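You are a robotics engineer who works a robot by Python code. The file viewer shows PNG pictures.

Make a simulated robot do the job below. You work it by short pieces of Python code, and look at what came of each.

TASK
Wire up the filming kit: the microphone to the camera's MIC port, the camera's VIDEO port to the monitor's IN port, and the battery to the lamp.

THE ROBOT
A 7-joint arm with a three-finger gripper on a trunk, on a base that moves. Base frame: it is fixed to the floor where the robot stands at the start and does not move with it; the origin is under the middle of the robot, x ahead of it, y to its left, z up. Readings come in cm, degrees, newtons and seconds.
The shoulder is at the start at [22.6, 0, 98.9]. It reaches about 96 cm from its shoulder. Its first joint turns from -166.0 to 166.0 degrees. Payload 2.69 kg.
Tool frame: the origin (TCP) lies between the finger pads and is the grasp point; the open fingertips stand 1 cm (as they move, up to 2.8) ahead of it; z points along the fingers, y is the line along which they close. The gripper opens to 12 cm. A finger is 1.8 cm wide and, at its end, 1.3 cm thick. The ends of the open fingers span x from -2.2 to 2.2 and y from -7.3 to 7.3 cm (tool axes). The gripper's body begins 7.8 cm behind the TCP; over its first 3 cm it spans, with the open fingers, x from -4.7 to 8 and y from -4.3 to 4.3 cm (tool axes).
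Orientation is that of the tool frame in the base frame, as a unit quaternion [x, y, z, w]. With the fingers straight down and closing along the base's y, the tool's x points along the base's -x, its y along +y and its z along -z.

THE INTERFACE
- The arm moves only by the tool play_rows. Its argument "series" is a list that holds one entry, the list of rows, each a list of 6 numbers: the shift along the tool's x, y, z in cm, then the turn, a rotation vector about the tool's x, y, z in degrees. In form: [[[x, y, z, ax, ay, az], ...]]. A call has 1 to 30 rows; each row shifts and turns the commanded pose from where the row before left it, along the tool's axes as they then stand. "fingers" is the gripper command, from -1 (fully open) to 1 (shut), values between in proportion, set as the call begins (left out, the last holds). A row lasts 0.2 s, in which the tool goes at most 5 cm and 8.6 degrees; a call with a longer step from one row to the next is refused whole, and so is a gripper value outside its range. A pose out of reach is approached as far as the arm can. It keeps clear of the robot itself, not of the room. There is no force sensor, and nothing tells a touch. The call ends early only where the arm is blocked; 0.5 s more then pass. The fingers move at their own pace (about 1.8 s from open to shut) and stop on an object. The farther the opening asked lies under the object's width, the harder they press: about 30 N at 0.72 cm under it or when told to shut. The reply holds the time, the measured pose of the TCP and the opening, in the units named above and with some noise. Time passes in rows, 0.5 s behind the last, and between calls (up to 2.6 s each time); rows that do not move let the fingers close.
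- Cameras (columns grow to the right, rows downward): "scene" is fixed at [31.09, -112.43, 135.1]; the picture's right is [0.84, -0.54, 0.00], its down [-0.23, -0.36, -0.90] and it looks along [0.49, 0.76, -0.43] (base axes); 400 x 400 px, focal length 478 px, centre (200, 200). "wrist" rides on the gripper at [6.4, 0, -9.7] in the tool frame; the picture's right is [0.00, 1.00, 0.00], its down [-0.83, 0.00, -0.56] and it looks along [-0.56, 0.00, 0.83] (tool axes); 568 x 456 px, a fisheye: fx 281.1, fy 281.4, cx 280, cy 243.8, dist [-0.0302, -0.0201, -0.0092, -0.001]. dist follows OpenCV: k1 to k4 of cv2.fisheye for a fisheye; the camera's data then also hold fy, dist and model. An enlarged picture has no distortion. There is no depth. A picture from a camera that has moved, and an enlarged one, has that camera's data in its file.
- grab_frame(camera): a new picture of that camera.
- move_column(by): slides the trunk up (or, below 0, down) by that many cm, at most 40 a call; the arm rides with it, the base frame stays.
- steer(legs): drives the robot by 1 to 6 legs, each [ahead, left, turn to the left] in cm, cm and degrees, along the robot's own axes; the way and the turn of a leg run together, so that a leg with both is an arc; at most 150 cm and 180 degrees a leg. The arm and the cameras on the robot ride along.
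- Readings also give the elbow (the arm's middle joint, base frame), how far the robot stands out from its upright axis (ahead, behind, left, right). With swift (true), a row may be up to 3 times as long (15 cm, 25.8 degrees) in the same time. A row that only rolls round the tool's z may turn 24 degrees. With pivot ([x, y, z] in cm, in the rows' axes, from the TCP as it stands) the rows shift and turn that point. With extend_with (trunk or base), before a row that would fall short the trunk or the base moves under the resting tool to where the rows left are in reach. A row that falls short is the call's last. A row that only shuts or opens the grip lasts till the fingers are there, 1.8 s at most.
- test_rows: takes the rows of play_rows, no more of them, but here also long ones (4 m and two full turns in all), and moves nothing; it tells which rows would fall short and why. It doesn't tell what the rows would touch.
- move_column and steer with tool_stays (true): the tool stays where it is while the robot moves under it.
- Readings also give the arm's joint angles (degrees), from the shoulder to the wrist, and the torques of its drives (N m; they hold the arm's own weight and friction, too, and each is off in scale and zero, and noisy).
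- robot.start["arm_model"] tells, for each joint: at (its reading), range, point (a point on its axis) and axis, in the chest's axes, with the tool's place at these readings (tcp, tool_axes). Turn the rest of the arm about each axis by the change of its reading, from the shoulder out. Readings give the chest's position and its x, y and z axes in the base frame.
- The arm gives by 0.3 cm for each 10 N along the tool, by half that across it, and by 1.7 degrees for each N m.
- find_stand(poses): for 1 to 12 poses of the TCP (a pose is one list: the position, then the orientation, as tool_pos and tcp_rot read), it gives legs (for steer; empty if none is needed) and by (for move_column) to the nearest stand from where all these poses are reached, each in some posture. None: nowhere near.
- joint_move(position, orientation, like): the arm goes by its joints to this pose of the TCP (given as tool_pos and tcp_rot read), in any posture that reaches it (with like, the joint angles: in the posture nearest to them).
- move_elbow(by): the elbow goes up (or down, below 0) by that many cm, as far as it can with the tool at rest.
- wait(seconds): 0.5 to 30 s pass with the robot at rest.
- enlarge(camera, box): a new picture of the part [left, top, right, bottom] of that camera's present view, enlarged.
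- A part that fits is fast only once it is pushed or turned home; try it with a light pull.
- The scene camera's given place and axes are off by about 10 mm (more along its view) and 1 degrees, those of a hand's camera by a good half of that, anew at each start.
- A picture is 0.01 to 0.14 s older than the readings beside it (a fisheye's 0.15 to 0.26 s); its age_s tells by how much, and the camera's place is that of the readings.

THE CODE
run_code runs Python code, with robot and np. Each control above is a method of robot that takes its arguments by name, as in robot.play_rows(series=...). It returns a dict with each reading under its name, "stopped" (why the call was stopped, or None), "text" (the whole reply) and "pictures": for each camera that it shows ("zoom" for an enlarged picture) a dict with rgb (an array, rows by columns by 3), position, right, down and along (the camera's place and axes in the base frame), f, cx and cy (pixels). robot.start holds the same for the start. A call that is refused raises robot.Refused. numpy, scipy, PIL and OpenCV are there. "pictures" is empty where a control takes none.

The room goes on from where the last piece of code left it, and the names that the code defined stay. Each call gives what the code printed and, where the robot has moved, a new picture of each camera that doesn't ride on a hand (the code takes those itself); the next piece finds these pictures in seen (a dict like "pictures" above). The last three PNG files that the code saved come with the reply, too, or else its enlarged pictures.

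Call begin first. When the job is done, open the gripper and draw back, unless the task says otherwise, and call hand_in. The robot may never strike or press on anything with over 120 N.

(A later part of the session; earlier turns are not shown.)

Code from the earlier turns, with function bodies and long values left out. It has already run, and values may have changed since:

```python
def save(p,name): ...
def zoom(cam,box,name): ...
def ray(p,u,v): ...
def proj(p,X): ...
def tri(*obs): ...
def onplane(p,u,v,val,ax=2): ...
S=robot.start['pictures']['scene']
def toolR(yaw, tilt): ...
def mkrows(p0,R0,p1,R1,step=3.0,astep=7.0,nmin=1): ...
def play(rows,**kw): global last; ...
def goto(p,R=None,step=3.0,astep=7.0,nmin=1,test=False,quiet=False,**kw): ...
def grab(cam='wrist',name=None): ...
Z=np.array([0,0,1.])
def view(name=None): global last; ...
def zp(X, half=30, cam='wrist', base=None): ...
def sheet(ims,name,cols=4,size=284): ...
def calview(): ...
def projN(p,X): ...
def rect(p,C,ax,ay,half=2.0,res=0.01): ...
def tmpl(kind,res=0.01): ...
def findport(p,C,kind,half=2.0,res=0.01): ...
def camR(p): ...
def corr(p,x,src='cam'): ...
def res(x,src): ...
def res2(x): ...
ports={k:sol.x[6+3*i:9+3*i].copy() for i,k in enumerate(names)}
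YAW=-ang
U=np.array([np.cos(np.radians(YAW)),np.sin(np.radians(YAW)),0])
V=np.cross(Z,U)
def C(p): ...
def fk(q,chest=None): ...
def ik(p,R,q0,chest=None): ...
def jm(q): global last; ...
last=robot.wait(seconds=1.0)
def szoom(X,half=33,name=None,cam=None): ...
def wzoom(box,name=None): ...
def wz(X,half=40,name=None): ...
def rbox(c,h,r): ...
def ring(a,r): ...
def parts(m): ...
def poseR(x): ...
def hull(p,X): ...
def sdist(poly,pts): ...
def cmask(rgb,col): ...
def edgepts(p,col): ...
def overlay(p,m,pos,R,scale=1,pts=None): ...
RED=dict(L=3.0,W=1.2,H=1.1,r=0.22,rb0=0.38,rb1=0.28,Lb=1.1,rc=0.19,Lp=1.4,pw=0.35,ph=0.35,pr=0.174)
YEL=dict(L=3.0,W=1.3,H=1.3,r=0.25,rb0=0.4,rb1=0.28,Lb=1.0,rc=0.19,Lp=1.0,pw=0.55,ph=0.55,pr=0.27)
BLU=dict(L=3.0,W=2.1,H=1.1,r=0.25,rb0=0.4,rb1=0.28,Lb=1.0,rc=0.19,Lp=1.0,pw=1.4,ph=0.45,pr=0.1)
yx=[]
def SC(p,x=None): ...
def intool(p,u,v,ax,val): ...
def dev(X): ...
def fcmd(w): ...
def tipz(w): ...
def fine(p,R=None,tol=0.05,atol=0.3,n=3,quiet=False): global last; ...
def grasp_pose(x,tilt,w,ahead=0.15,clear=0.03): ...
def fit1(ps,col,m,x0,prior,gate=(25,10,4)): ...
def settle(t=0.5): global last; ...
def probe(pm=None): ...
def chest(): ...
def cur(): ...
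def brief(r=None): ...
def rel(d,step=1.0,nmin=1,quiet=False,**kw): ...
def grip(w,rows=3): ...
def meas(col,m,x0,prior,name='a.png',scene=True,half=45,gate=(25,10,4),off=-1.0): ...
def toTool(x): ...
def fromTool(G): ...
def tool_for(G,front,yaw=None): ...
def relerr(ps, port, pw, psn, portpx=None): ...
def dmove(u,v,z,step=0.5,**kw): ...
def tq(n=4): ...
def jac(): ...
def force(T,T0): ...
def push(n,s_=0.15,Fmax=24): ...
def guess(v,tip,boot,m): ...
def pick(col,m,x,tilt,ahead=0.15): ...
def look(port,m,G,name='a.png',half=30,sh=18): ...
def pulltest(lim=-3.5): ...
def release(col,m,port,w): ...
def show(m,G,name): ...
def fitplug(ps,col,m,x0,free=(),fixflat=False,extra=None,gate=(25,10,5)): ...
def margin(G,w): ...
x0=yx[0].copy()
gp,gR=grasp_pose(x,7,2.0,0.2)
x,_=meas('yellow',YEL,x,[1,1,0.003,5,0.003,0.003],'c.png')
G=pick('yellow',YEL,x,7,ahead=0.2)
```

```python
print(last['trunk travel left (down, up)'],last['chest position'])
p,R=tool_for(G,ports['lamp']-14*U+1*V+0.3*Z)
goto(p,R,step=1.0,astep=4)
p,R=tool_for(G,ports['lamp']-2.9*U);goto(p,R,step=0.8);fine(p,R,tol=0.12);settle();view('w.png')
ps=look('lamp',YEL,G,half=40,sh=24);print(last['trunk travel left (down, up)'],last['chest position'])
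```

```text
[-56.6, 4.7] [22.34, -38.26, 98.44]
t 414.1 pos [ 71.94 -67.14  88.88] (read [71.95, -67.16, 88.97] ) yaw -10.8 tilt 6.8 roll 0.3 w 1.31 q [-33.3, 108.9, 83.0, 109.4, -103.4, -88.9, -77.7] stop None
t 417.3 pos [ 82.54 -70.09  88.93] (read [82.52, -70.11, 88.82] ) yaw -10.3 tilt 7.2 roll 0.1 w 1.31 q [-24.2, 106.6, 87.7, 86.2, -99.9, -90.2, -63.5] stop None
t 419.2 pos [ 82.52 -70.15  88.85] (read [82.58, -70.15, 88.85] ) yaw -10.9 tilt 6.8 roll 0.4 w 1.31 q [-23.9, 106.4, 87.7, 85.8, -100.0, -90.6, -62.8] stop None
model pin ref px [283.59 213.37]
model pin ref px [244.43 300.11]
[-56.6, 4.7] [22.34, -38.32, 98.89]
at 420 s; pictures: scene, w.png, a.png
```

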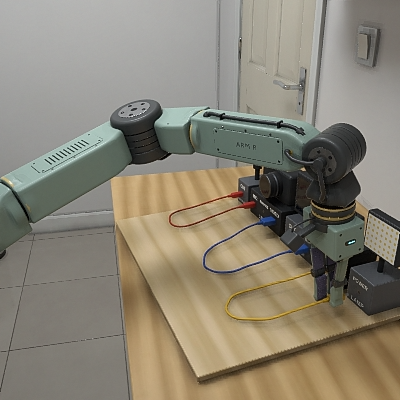

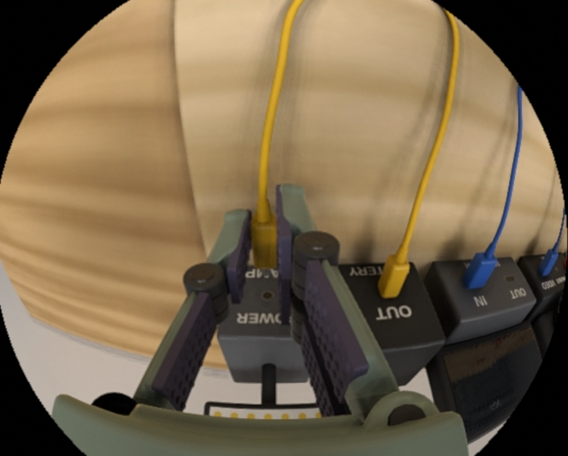

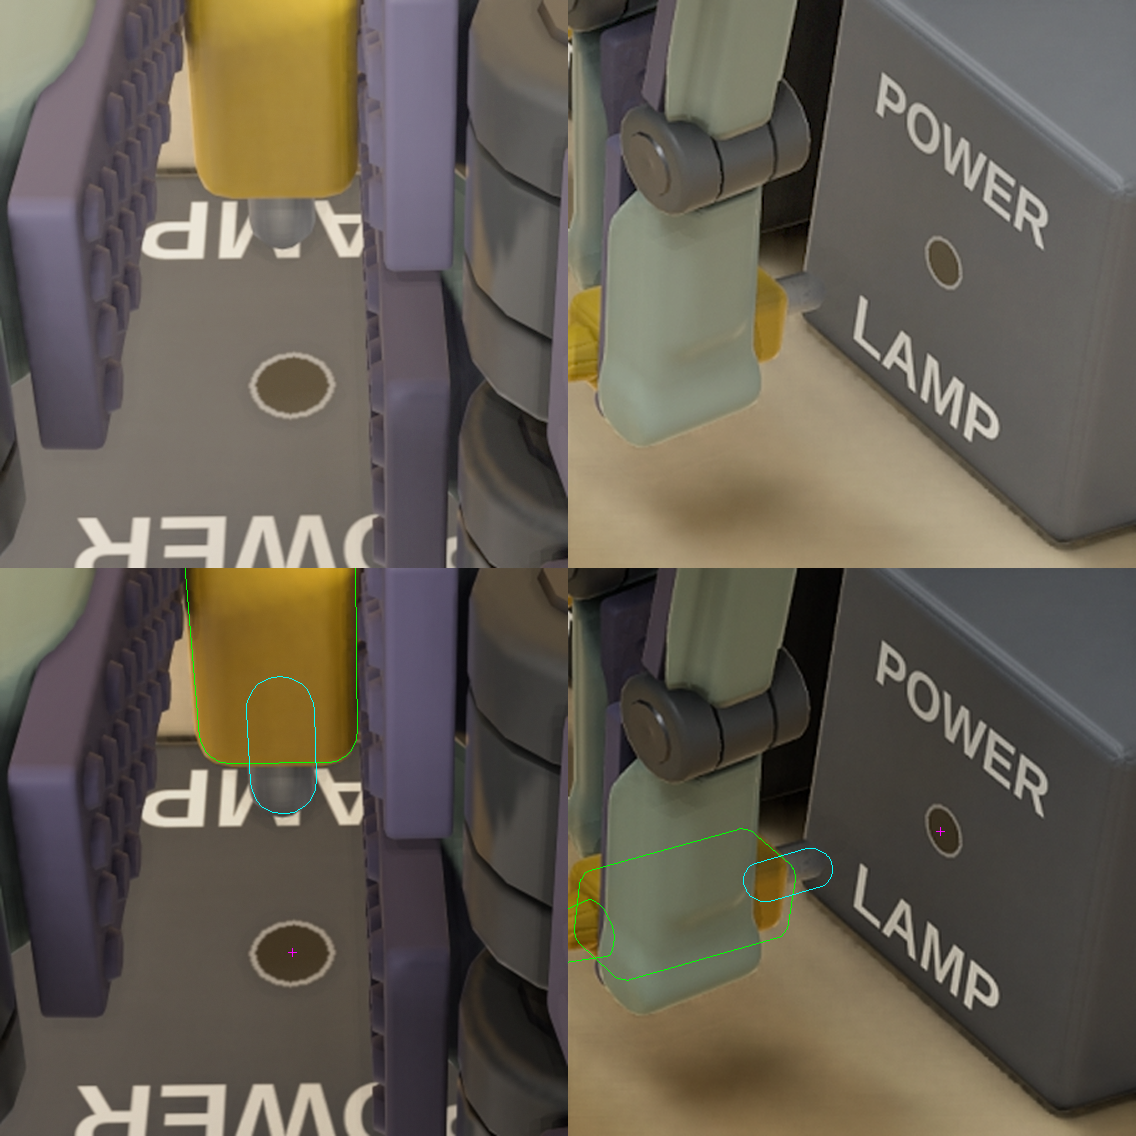

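```python
d=relerr(ps,'lamp',(283,216),(235,292))
dmove(d[0]-0.27-0.35,d[1],d[2],step=0.4);settle();brief()
G=(G[0]+[0.1,0,-0.15],G[1])
ps=look('lamp',YEL,G,half=30,sh=15)
```

```text
port px [291.61 384.77] [375.07 262.4 ] scores 0.77 0.84
port - pin (u,v,z) [ 2.43 -0.01 -0.19] miss 0.008 0.009 port vs map [ 0.04 -0.   -0.01] pin in tool [-3.   -0.06  2.71]
t 422.0 pos [ 84.36 -70.59  88.81] (read [84.3, -70.57, 88.78] ) yaw -10.8 tilt 6.7 roll 0.3 w 1.31 q [-22.0, 106.5, 89.1, 81.1, -100.2, -90.2, -59.9] stop None
model pin ref px [280.78 290.87]
model pin ref px [287.44 281.06]
at 422 s; pictures: scene, a.png
```

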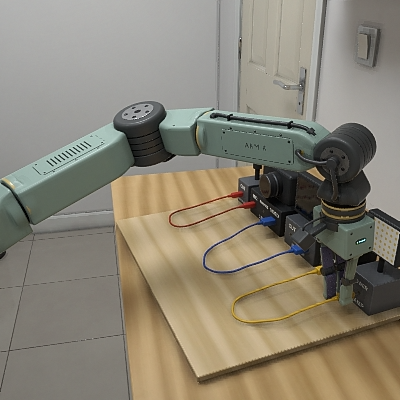

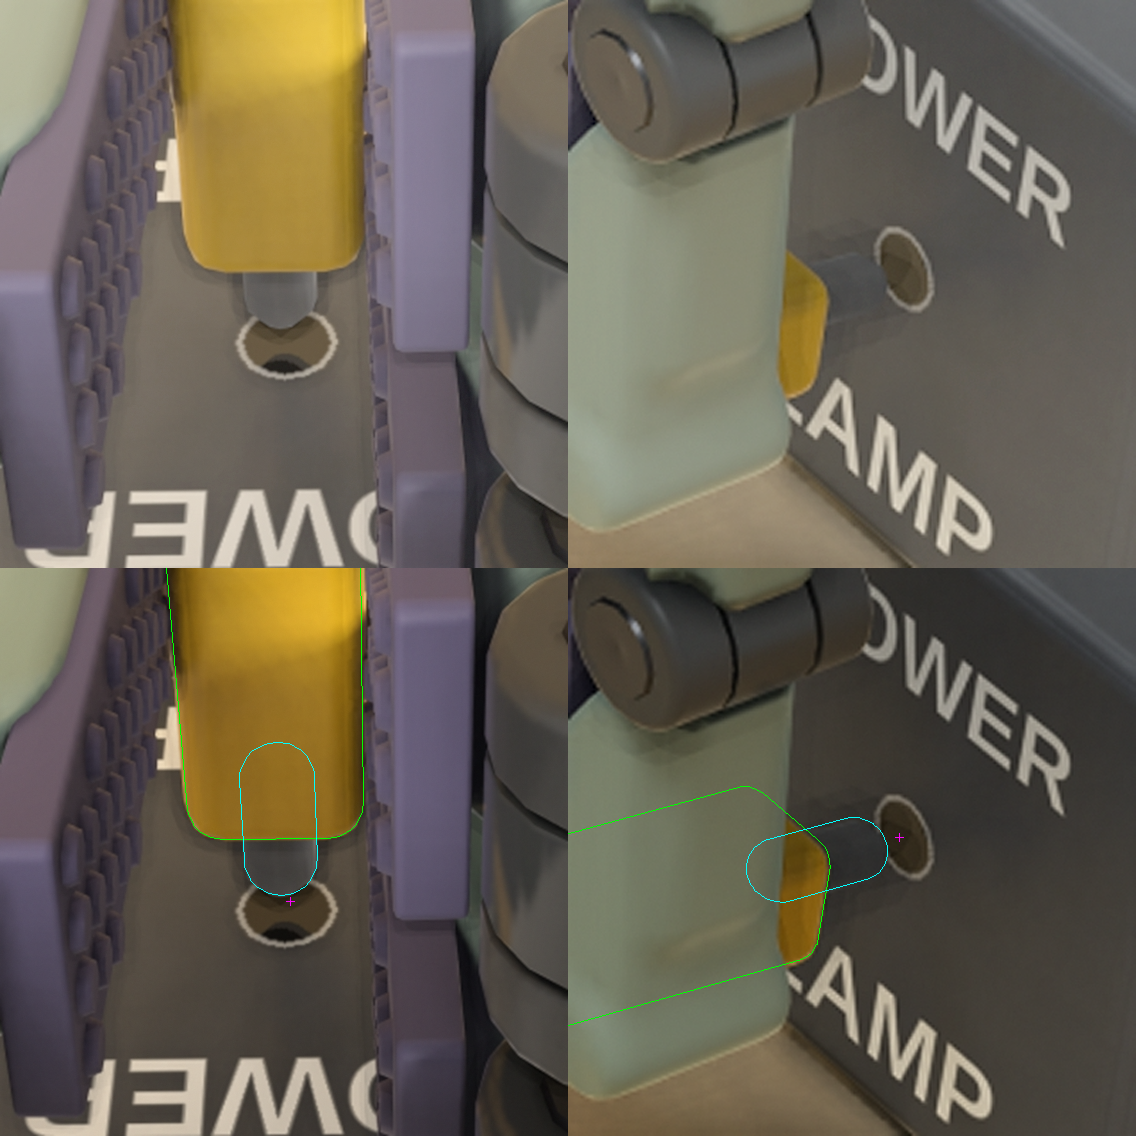

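```python
d=relerr(ps,'lamp',(281,291),(287,286),portpx=((286,343),(336,269)))
if abs(d[1])<0.12 and abs(d[2])<0.12:
    dmove(d[0]-0.3,d[1],d[2],step=0.15);T0=tq(2);push(4,0.18,Fmax=11)
    ps=look('lamp',YEL,G,half=30,sh=15)
```

```text
port - pin (u,v,z) [0.55 0.02 0.02] miss 0.019 0.022 port vs map [ 0.05 -0.03  0.03] pin in tool [-3.07 -0.07  2.82]
F [3.2  1.49 1.42] tool [ -3.46 -37.17   2.5 ] gap 0.80 w 1.31
F [4.7  0.8  0.39] tool [ -3.27 -37.2    2.43] gap 0.61 w 1.31
F [4.75 1.29 0.48] tool [ -3.22 -37.23   2.38] gap 0.57 w 1.31
F [ 8.6  -0.84  0.09] tool [ -3.12 -37.25   2.46] gap 0.48 w 1.31
model pin ref px [287.78 329.47]
model pin ref px [338.09 280.95]
at 431 s; pictures: scene, a.png
```

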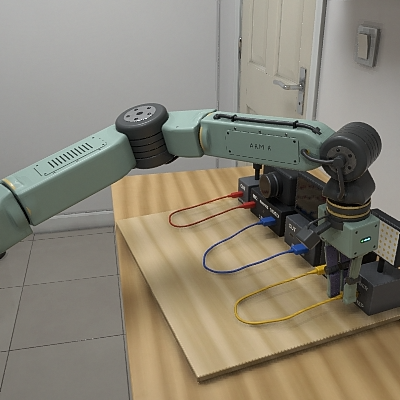

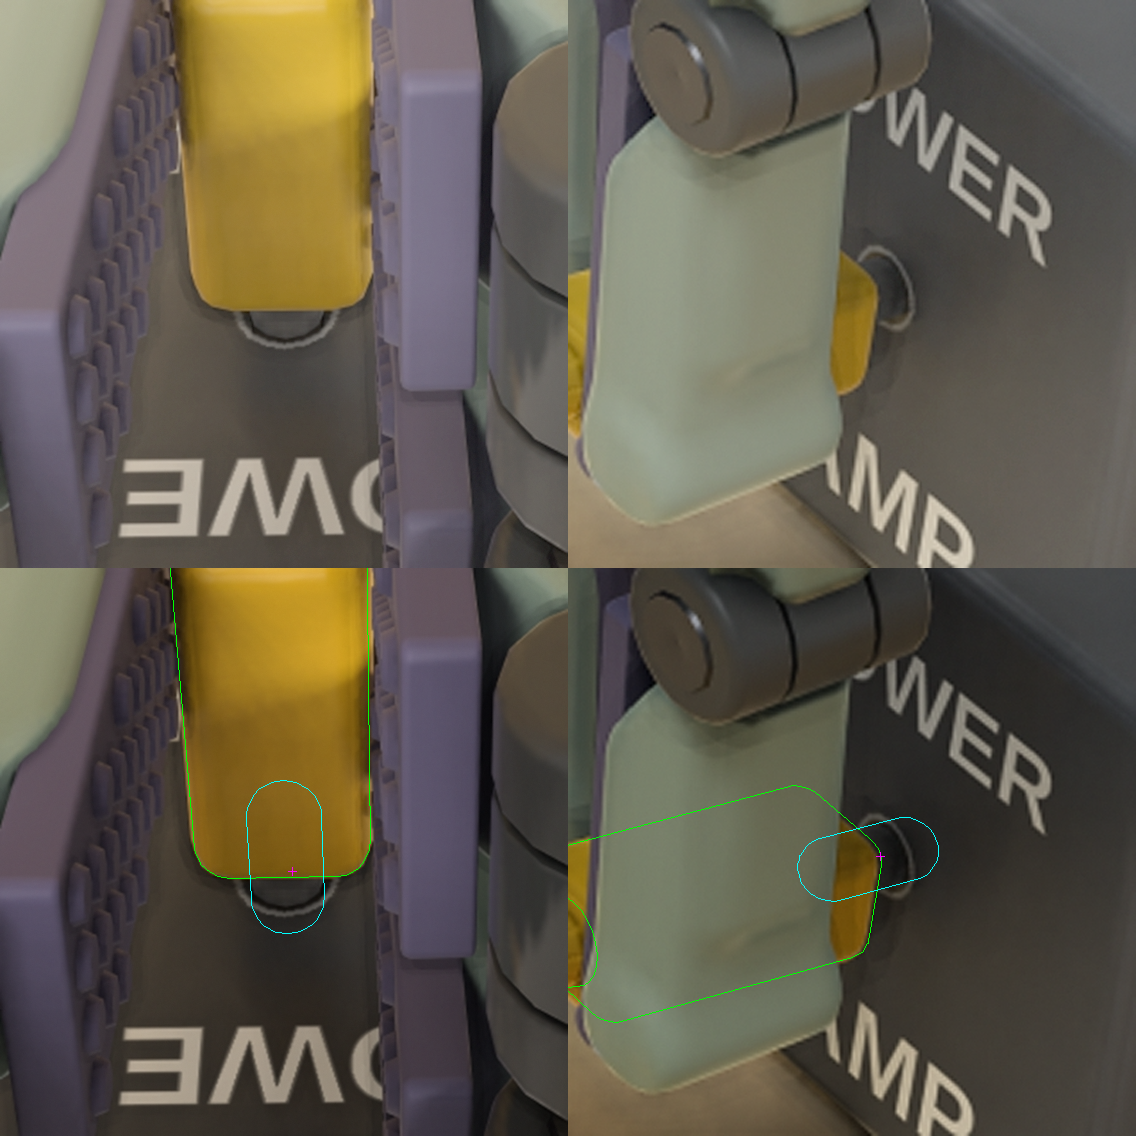

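```python
push(7,0.16,Fmax=17)
ps=look('lamp',YEL,G,half=30,sh=15)
```

```text
F [10.09 -1.25 -0.69] tool [ -3.04 -37.22   2.35] gap 0.39 w 1.31
F [ 9.43 -1.21 -1.11] tool [ -2.83 -37.25   2.36] gap 0.19 w 1.31
F [ 9.65 -0.87  0.68] tool [ -2.65 -37.16   2.44] gap 0.00 w 1.31
F [12.04 -1.97  0.95] tool [ -2.56 -37.2    2.37] gap -0.08 w 1.31
F [14.07 -0.48  0.89] tool [ -2.57 -37.2    2.45] gap -0.06 w 1.31
F [17.23 -0.12 -0.8 ] tool [ -2.49 -37.22   2.4 ] gap -0.14 w 1.31
model pin ref px [287.78 353.07]
model pin ref px [353.5  270.97]
at 440 s; pictures: scene, a.png
```

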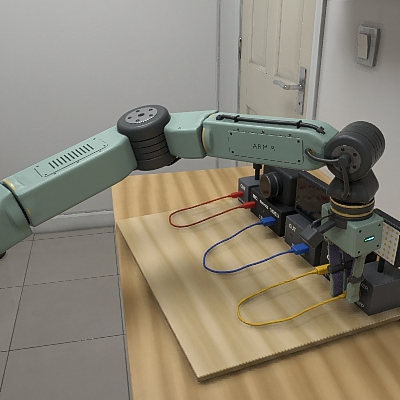

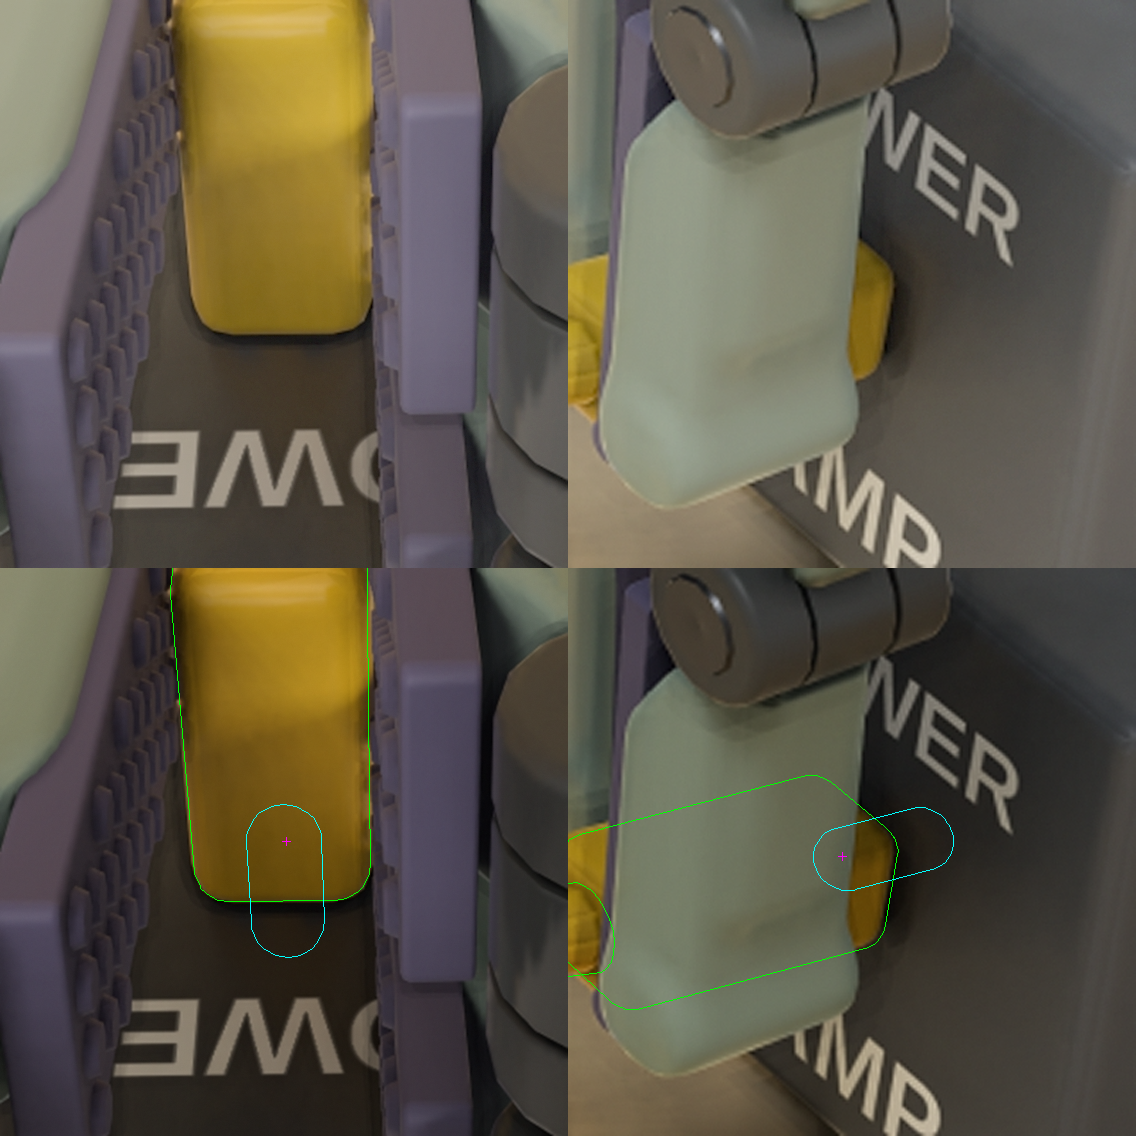

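```python
pulltest();release('yellow',YEL,'lamp',2.5)
rel(-5*U+8*Z,step=2)
goto([74,-47,108],toolR(YAW,0),fingers=-1);settle(2.0);view('w.png')
ims=[]
for k,c,m in [('micout','red',RED),('MIC','red',RED),('VID','blue',BLU),('mIN','blue',BLU),('bat','yellow',YEL),('lamp','yellow',YEL)]:
    p=SC(szoom(ports[k]-1.2*U,18,cam=SC(S)));x0=np.r_[ports[k],YAW,0,0]
    x,_,rms,_=fit1([p],c,m,x0,[1,1,1,.01,.01,.01],gate=(15,8,4)) if False else fitplug([p],c,m,x0,extra=lambda x:np.r_[(x[:3]-x0[:3])@V/0.002,(x[3:6]-x0[3:])/0.01],gate=(15,8,4))
    print(k,'offset from flush (u,v,z)',dev(x[:3])-dev(ports[k]));ims.append(p['rgb'])
sheet(ims,'b.png',cols=3,size=400)
```

```text
F [8.2  1.67 1.1 ] gap -0.08
F [5.41 1.57 0.88] gap -0.03
F [2.07 3.13 0.63] gap -0.06
F [-2.22  2.4   0.67] gap -0.06
F [-6.02  2.21  0.56] gap -0.07
reseat [14.03 -1.29 -0.06] gap -0.10
[ 7.72 -0.08  0.02]
t 455.4 pos [ 84.1  -70.52  92.87] (read [84.06, -70.52, 93.04] ) yaw -10.8 tilt 6.8 roll 0.6 w 2.52 q [-21.3, 108.9, 86.2, 78.7, -101.7, -94.2, -58.9] stop None
plug [ 88.17 -71.31  86.33 -11.07   1.1   -0.67] rms 0.91 in tool [-3.34 -0.08  6.99]
plug vs port [ 0.    0.02 -0.04]
t 456.8 pos [ 79.21 -69.51 101.03] (read [79.27, -69.53, 100.94] ) yaw -10.9 tilt 6.9 roll 0.5 w 2.52 q [-24.4, 116.2, 79.8, 82.7, -108.8, -99.7, -62.5] stop None
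t 459.2 pos [ 73.97 -47.04 108.11] (read [73.91, -47.07, 108.1] ) yaw -11.1 tilt -0.1 roll -0.2 w 11.95 q [-57.1, 115.1, 60.9, 95.4, -120.6, -113.3, -51.7] stop None
micout offset from flush (u,v,z) [ 0.18 -0.   -0.02]
MIC offset from flush (u,v,z) [ 0.15 -0.   -0.01]
VID offset from flush (u,v,z) [ 0.1  -0.    0.01]
mIN offset from flush (u,v,z) [ 0.1  -0.    0.02]
bat offset from flush (u,v,z) [ 0.06 -0.    0.03]
lamp offset from flush (u,v,z) [ 0.1  -0.    0.02]
at 462 s; pictures: scene, a.png, w.png, b.png
```

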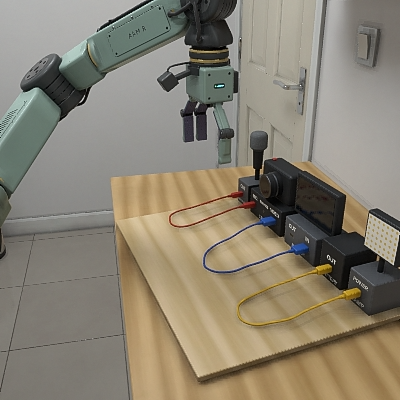

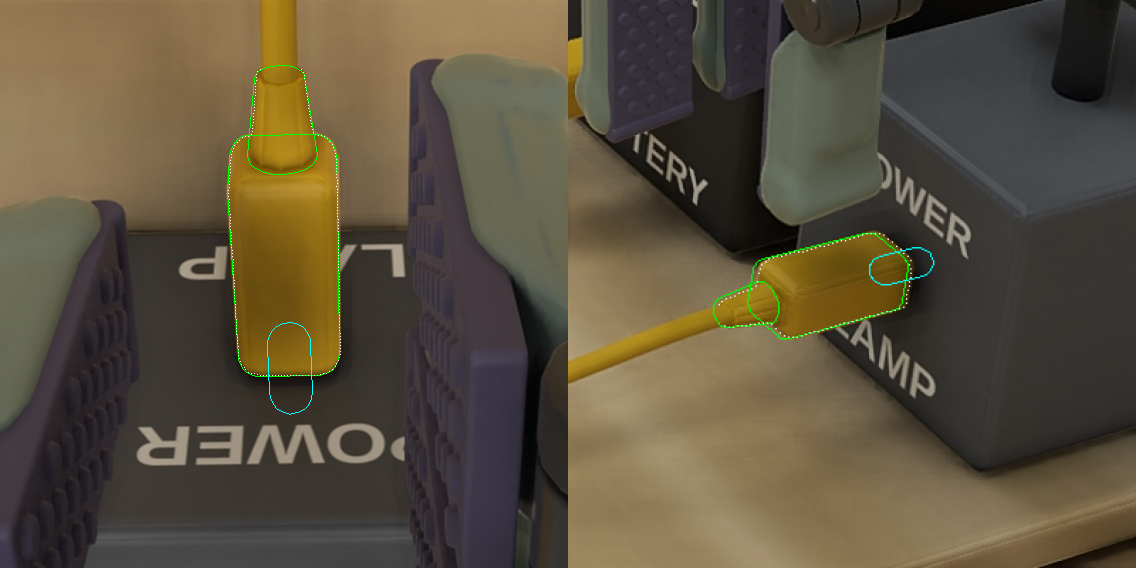

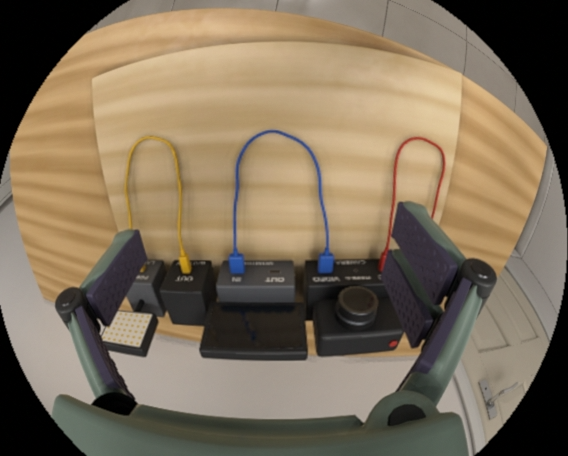

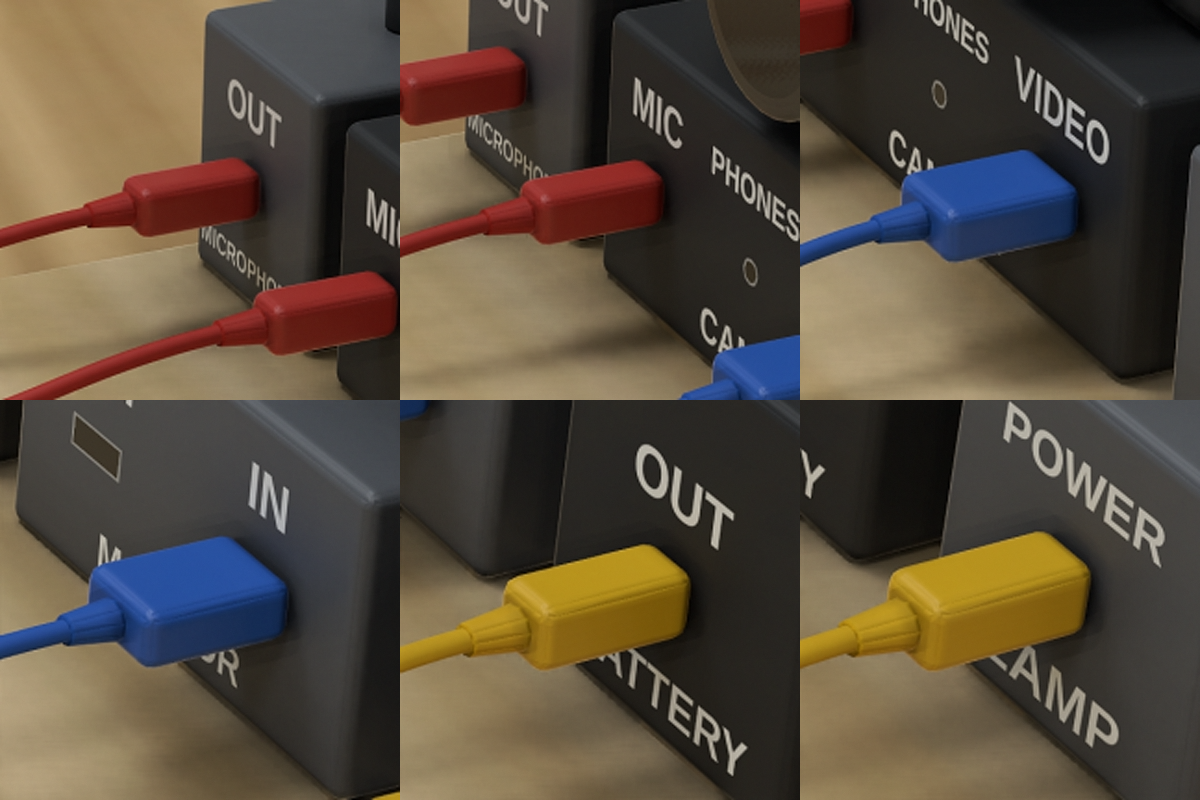

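Request:
hand_in()

```text
Handed in.
```

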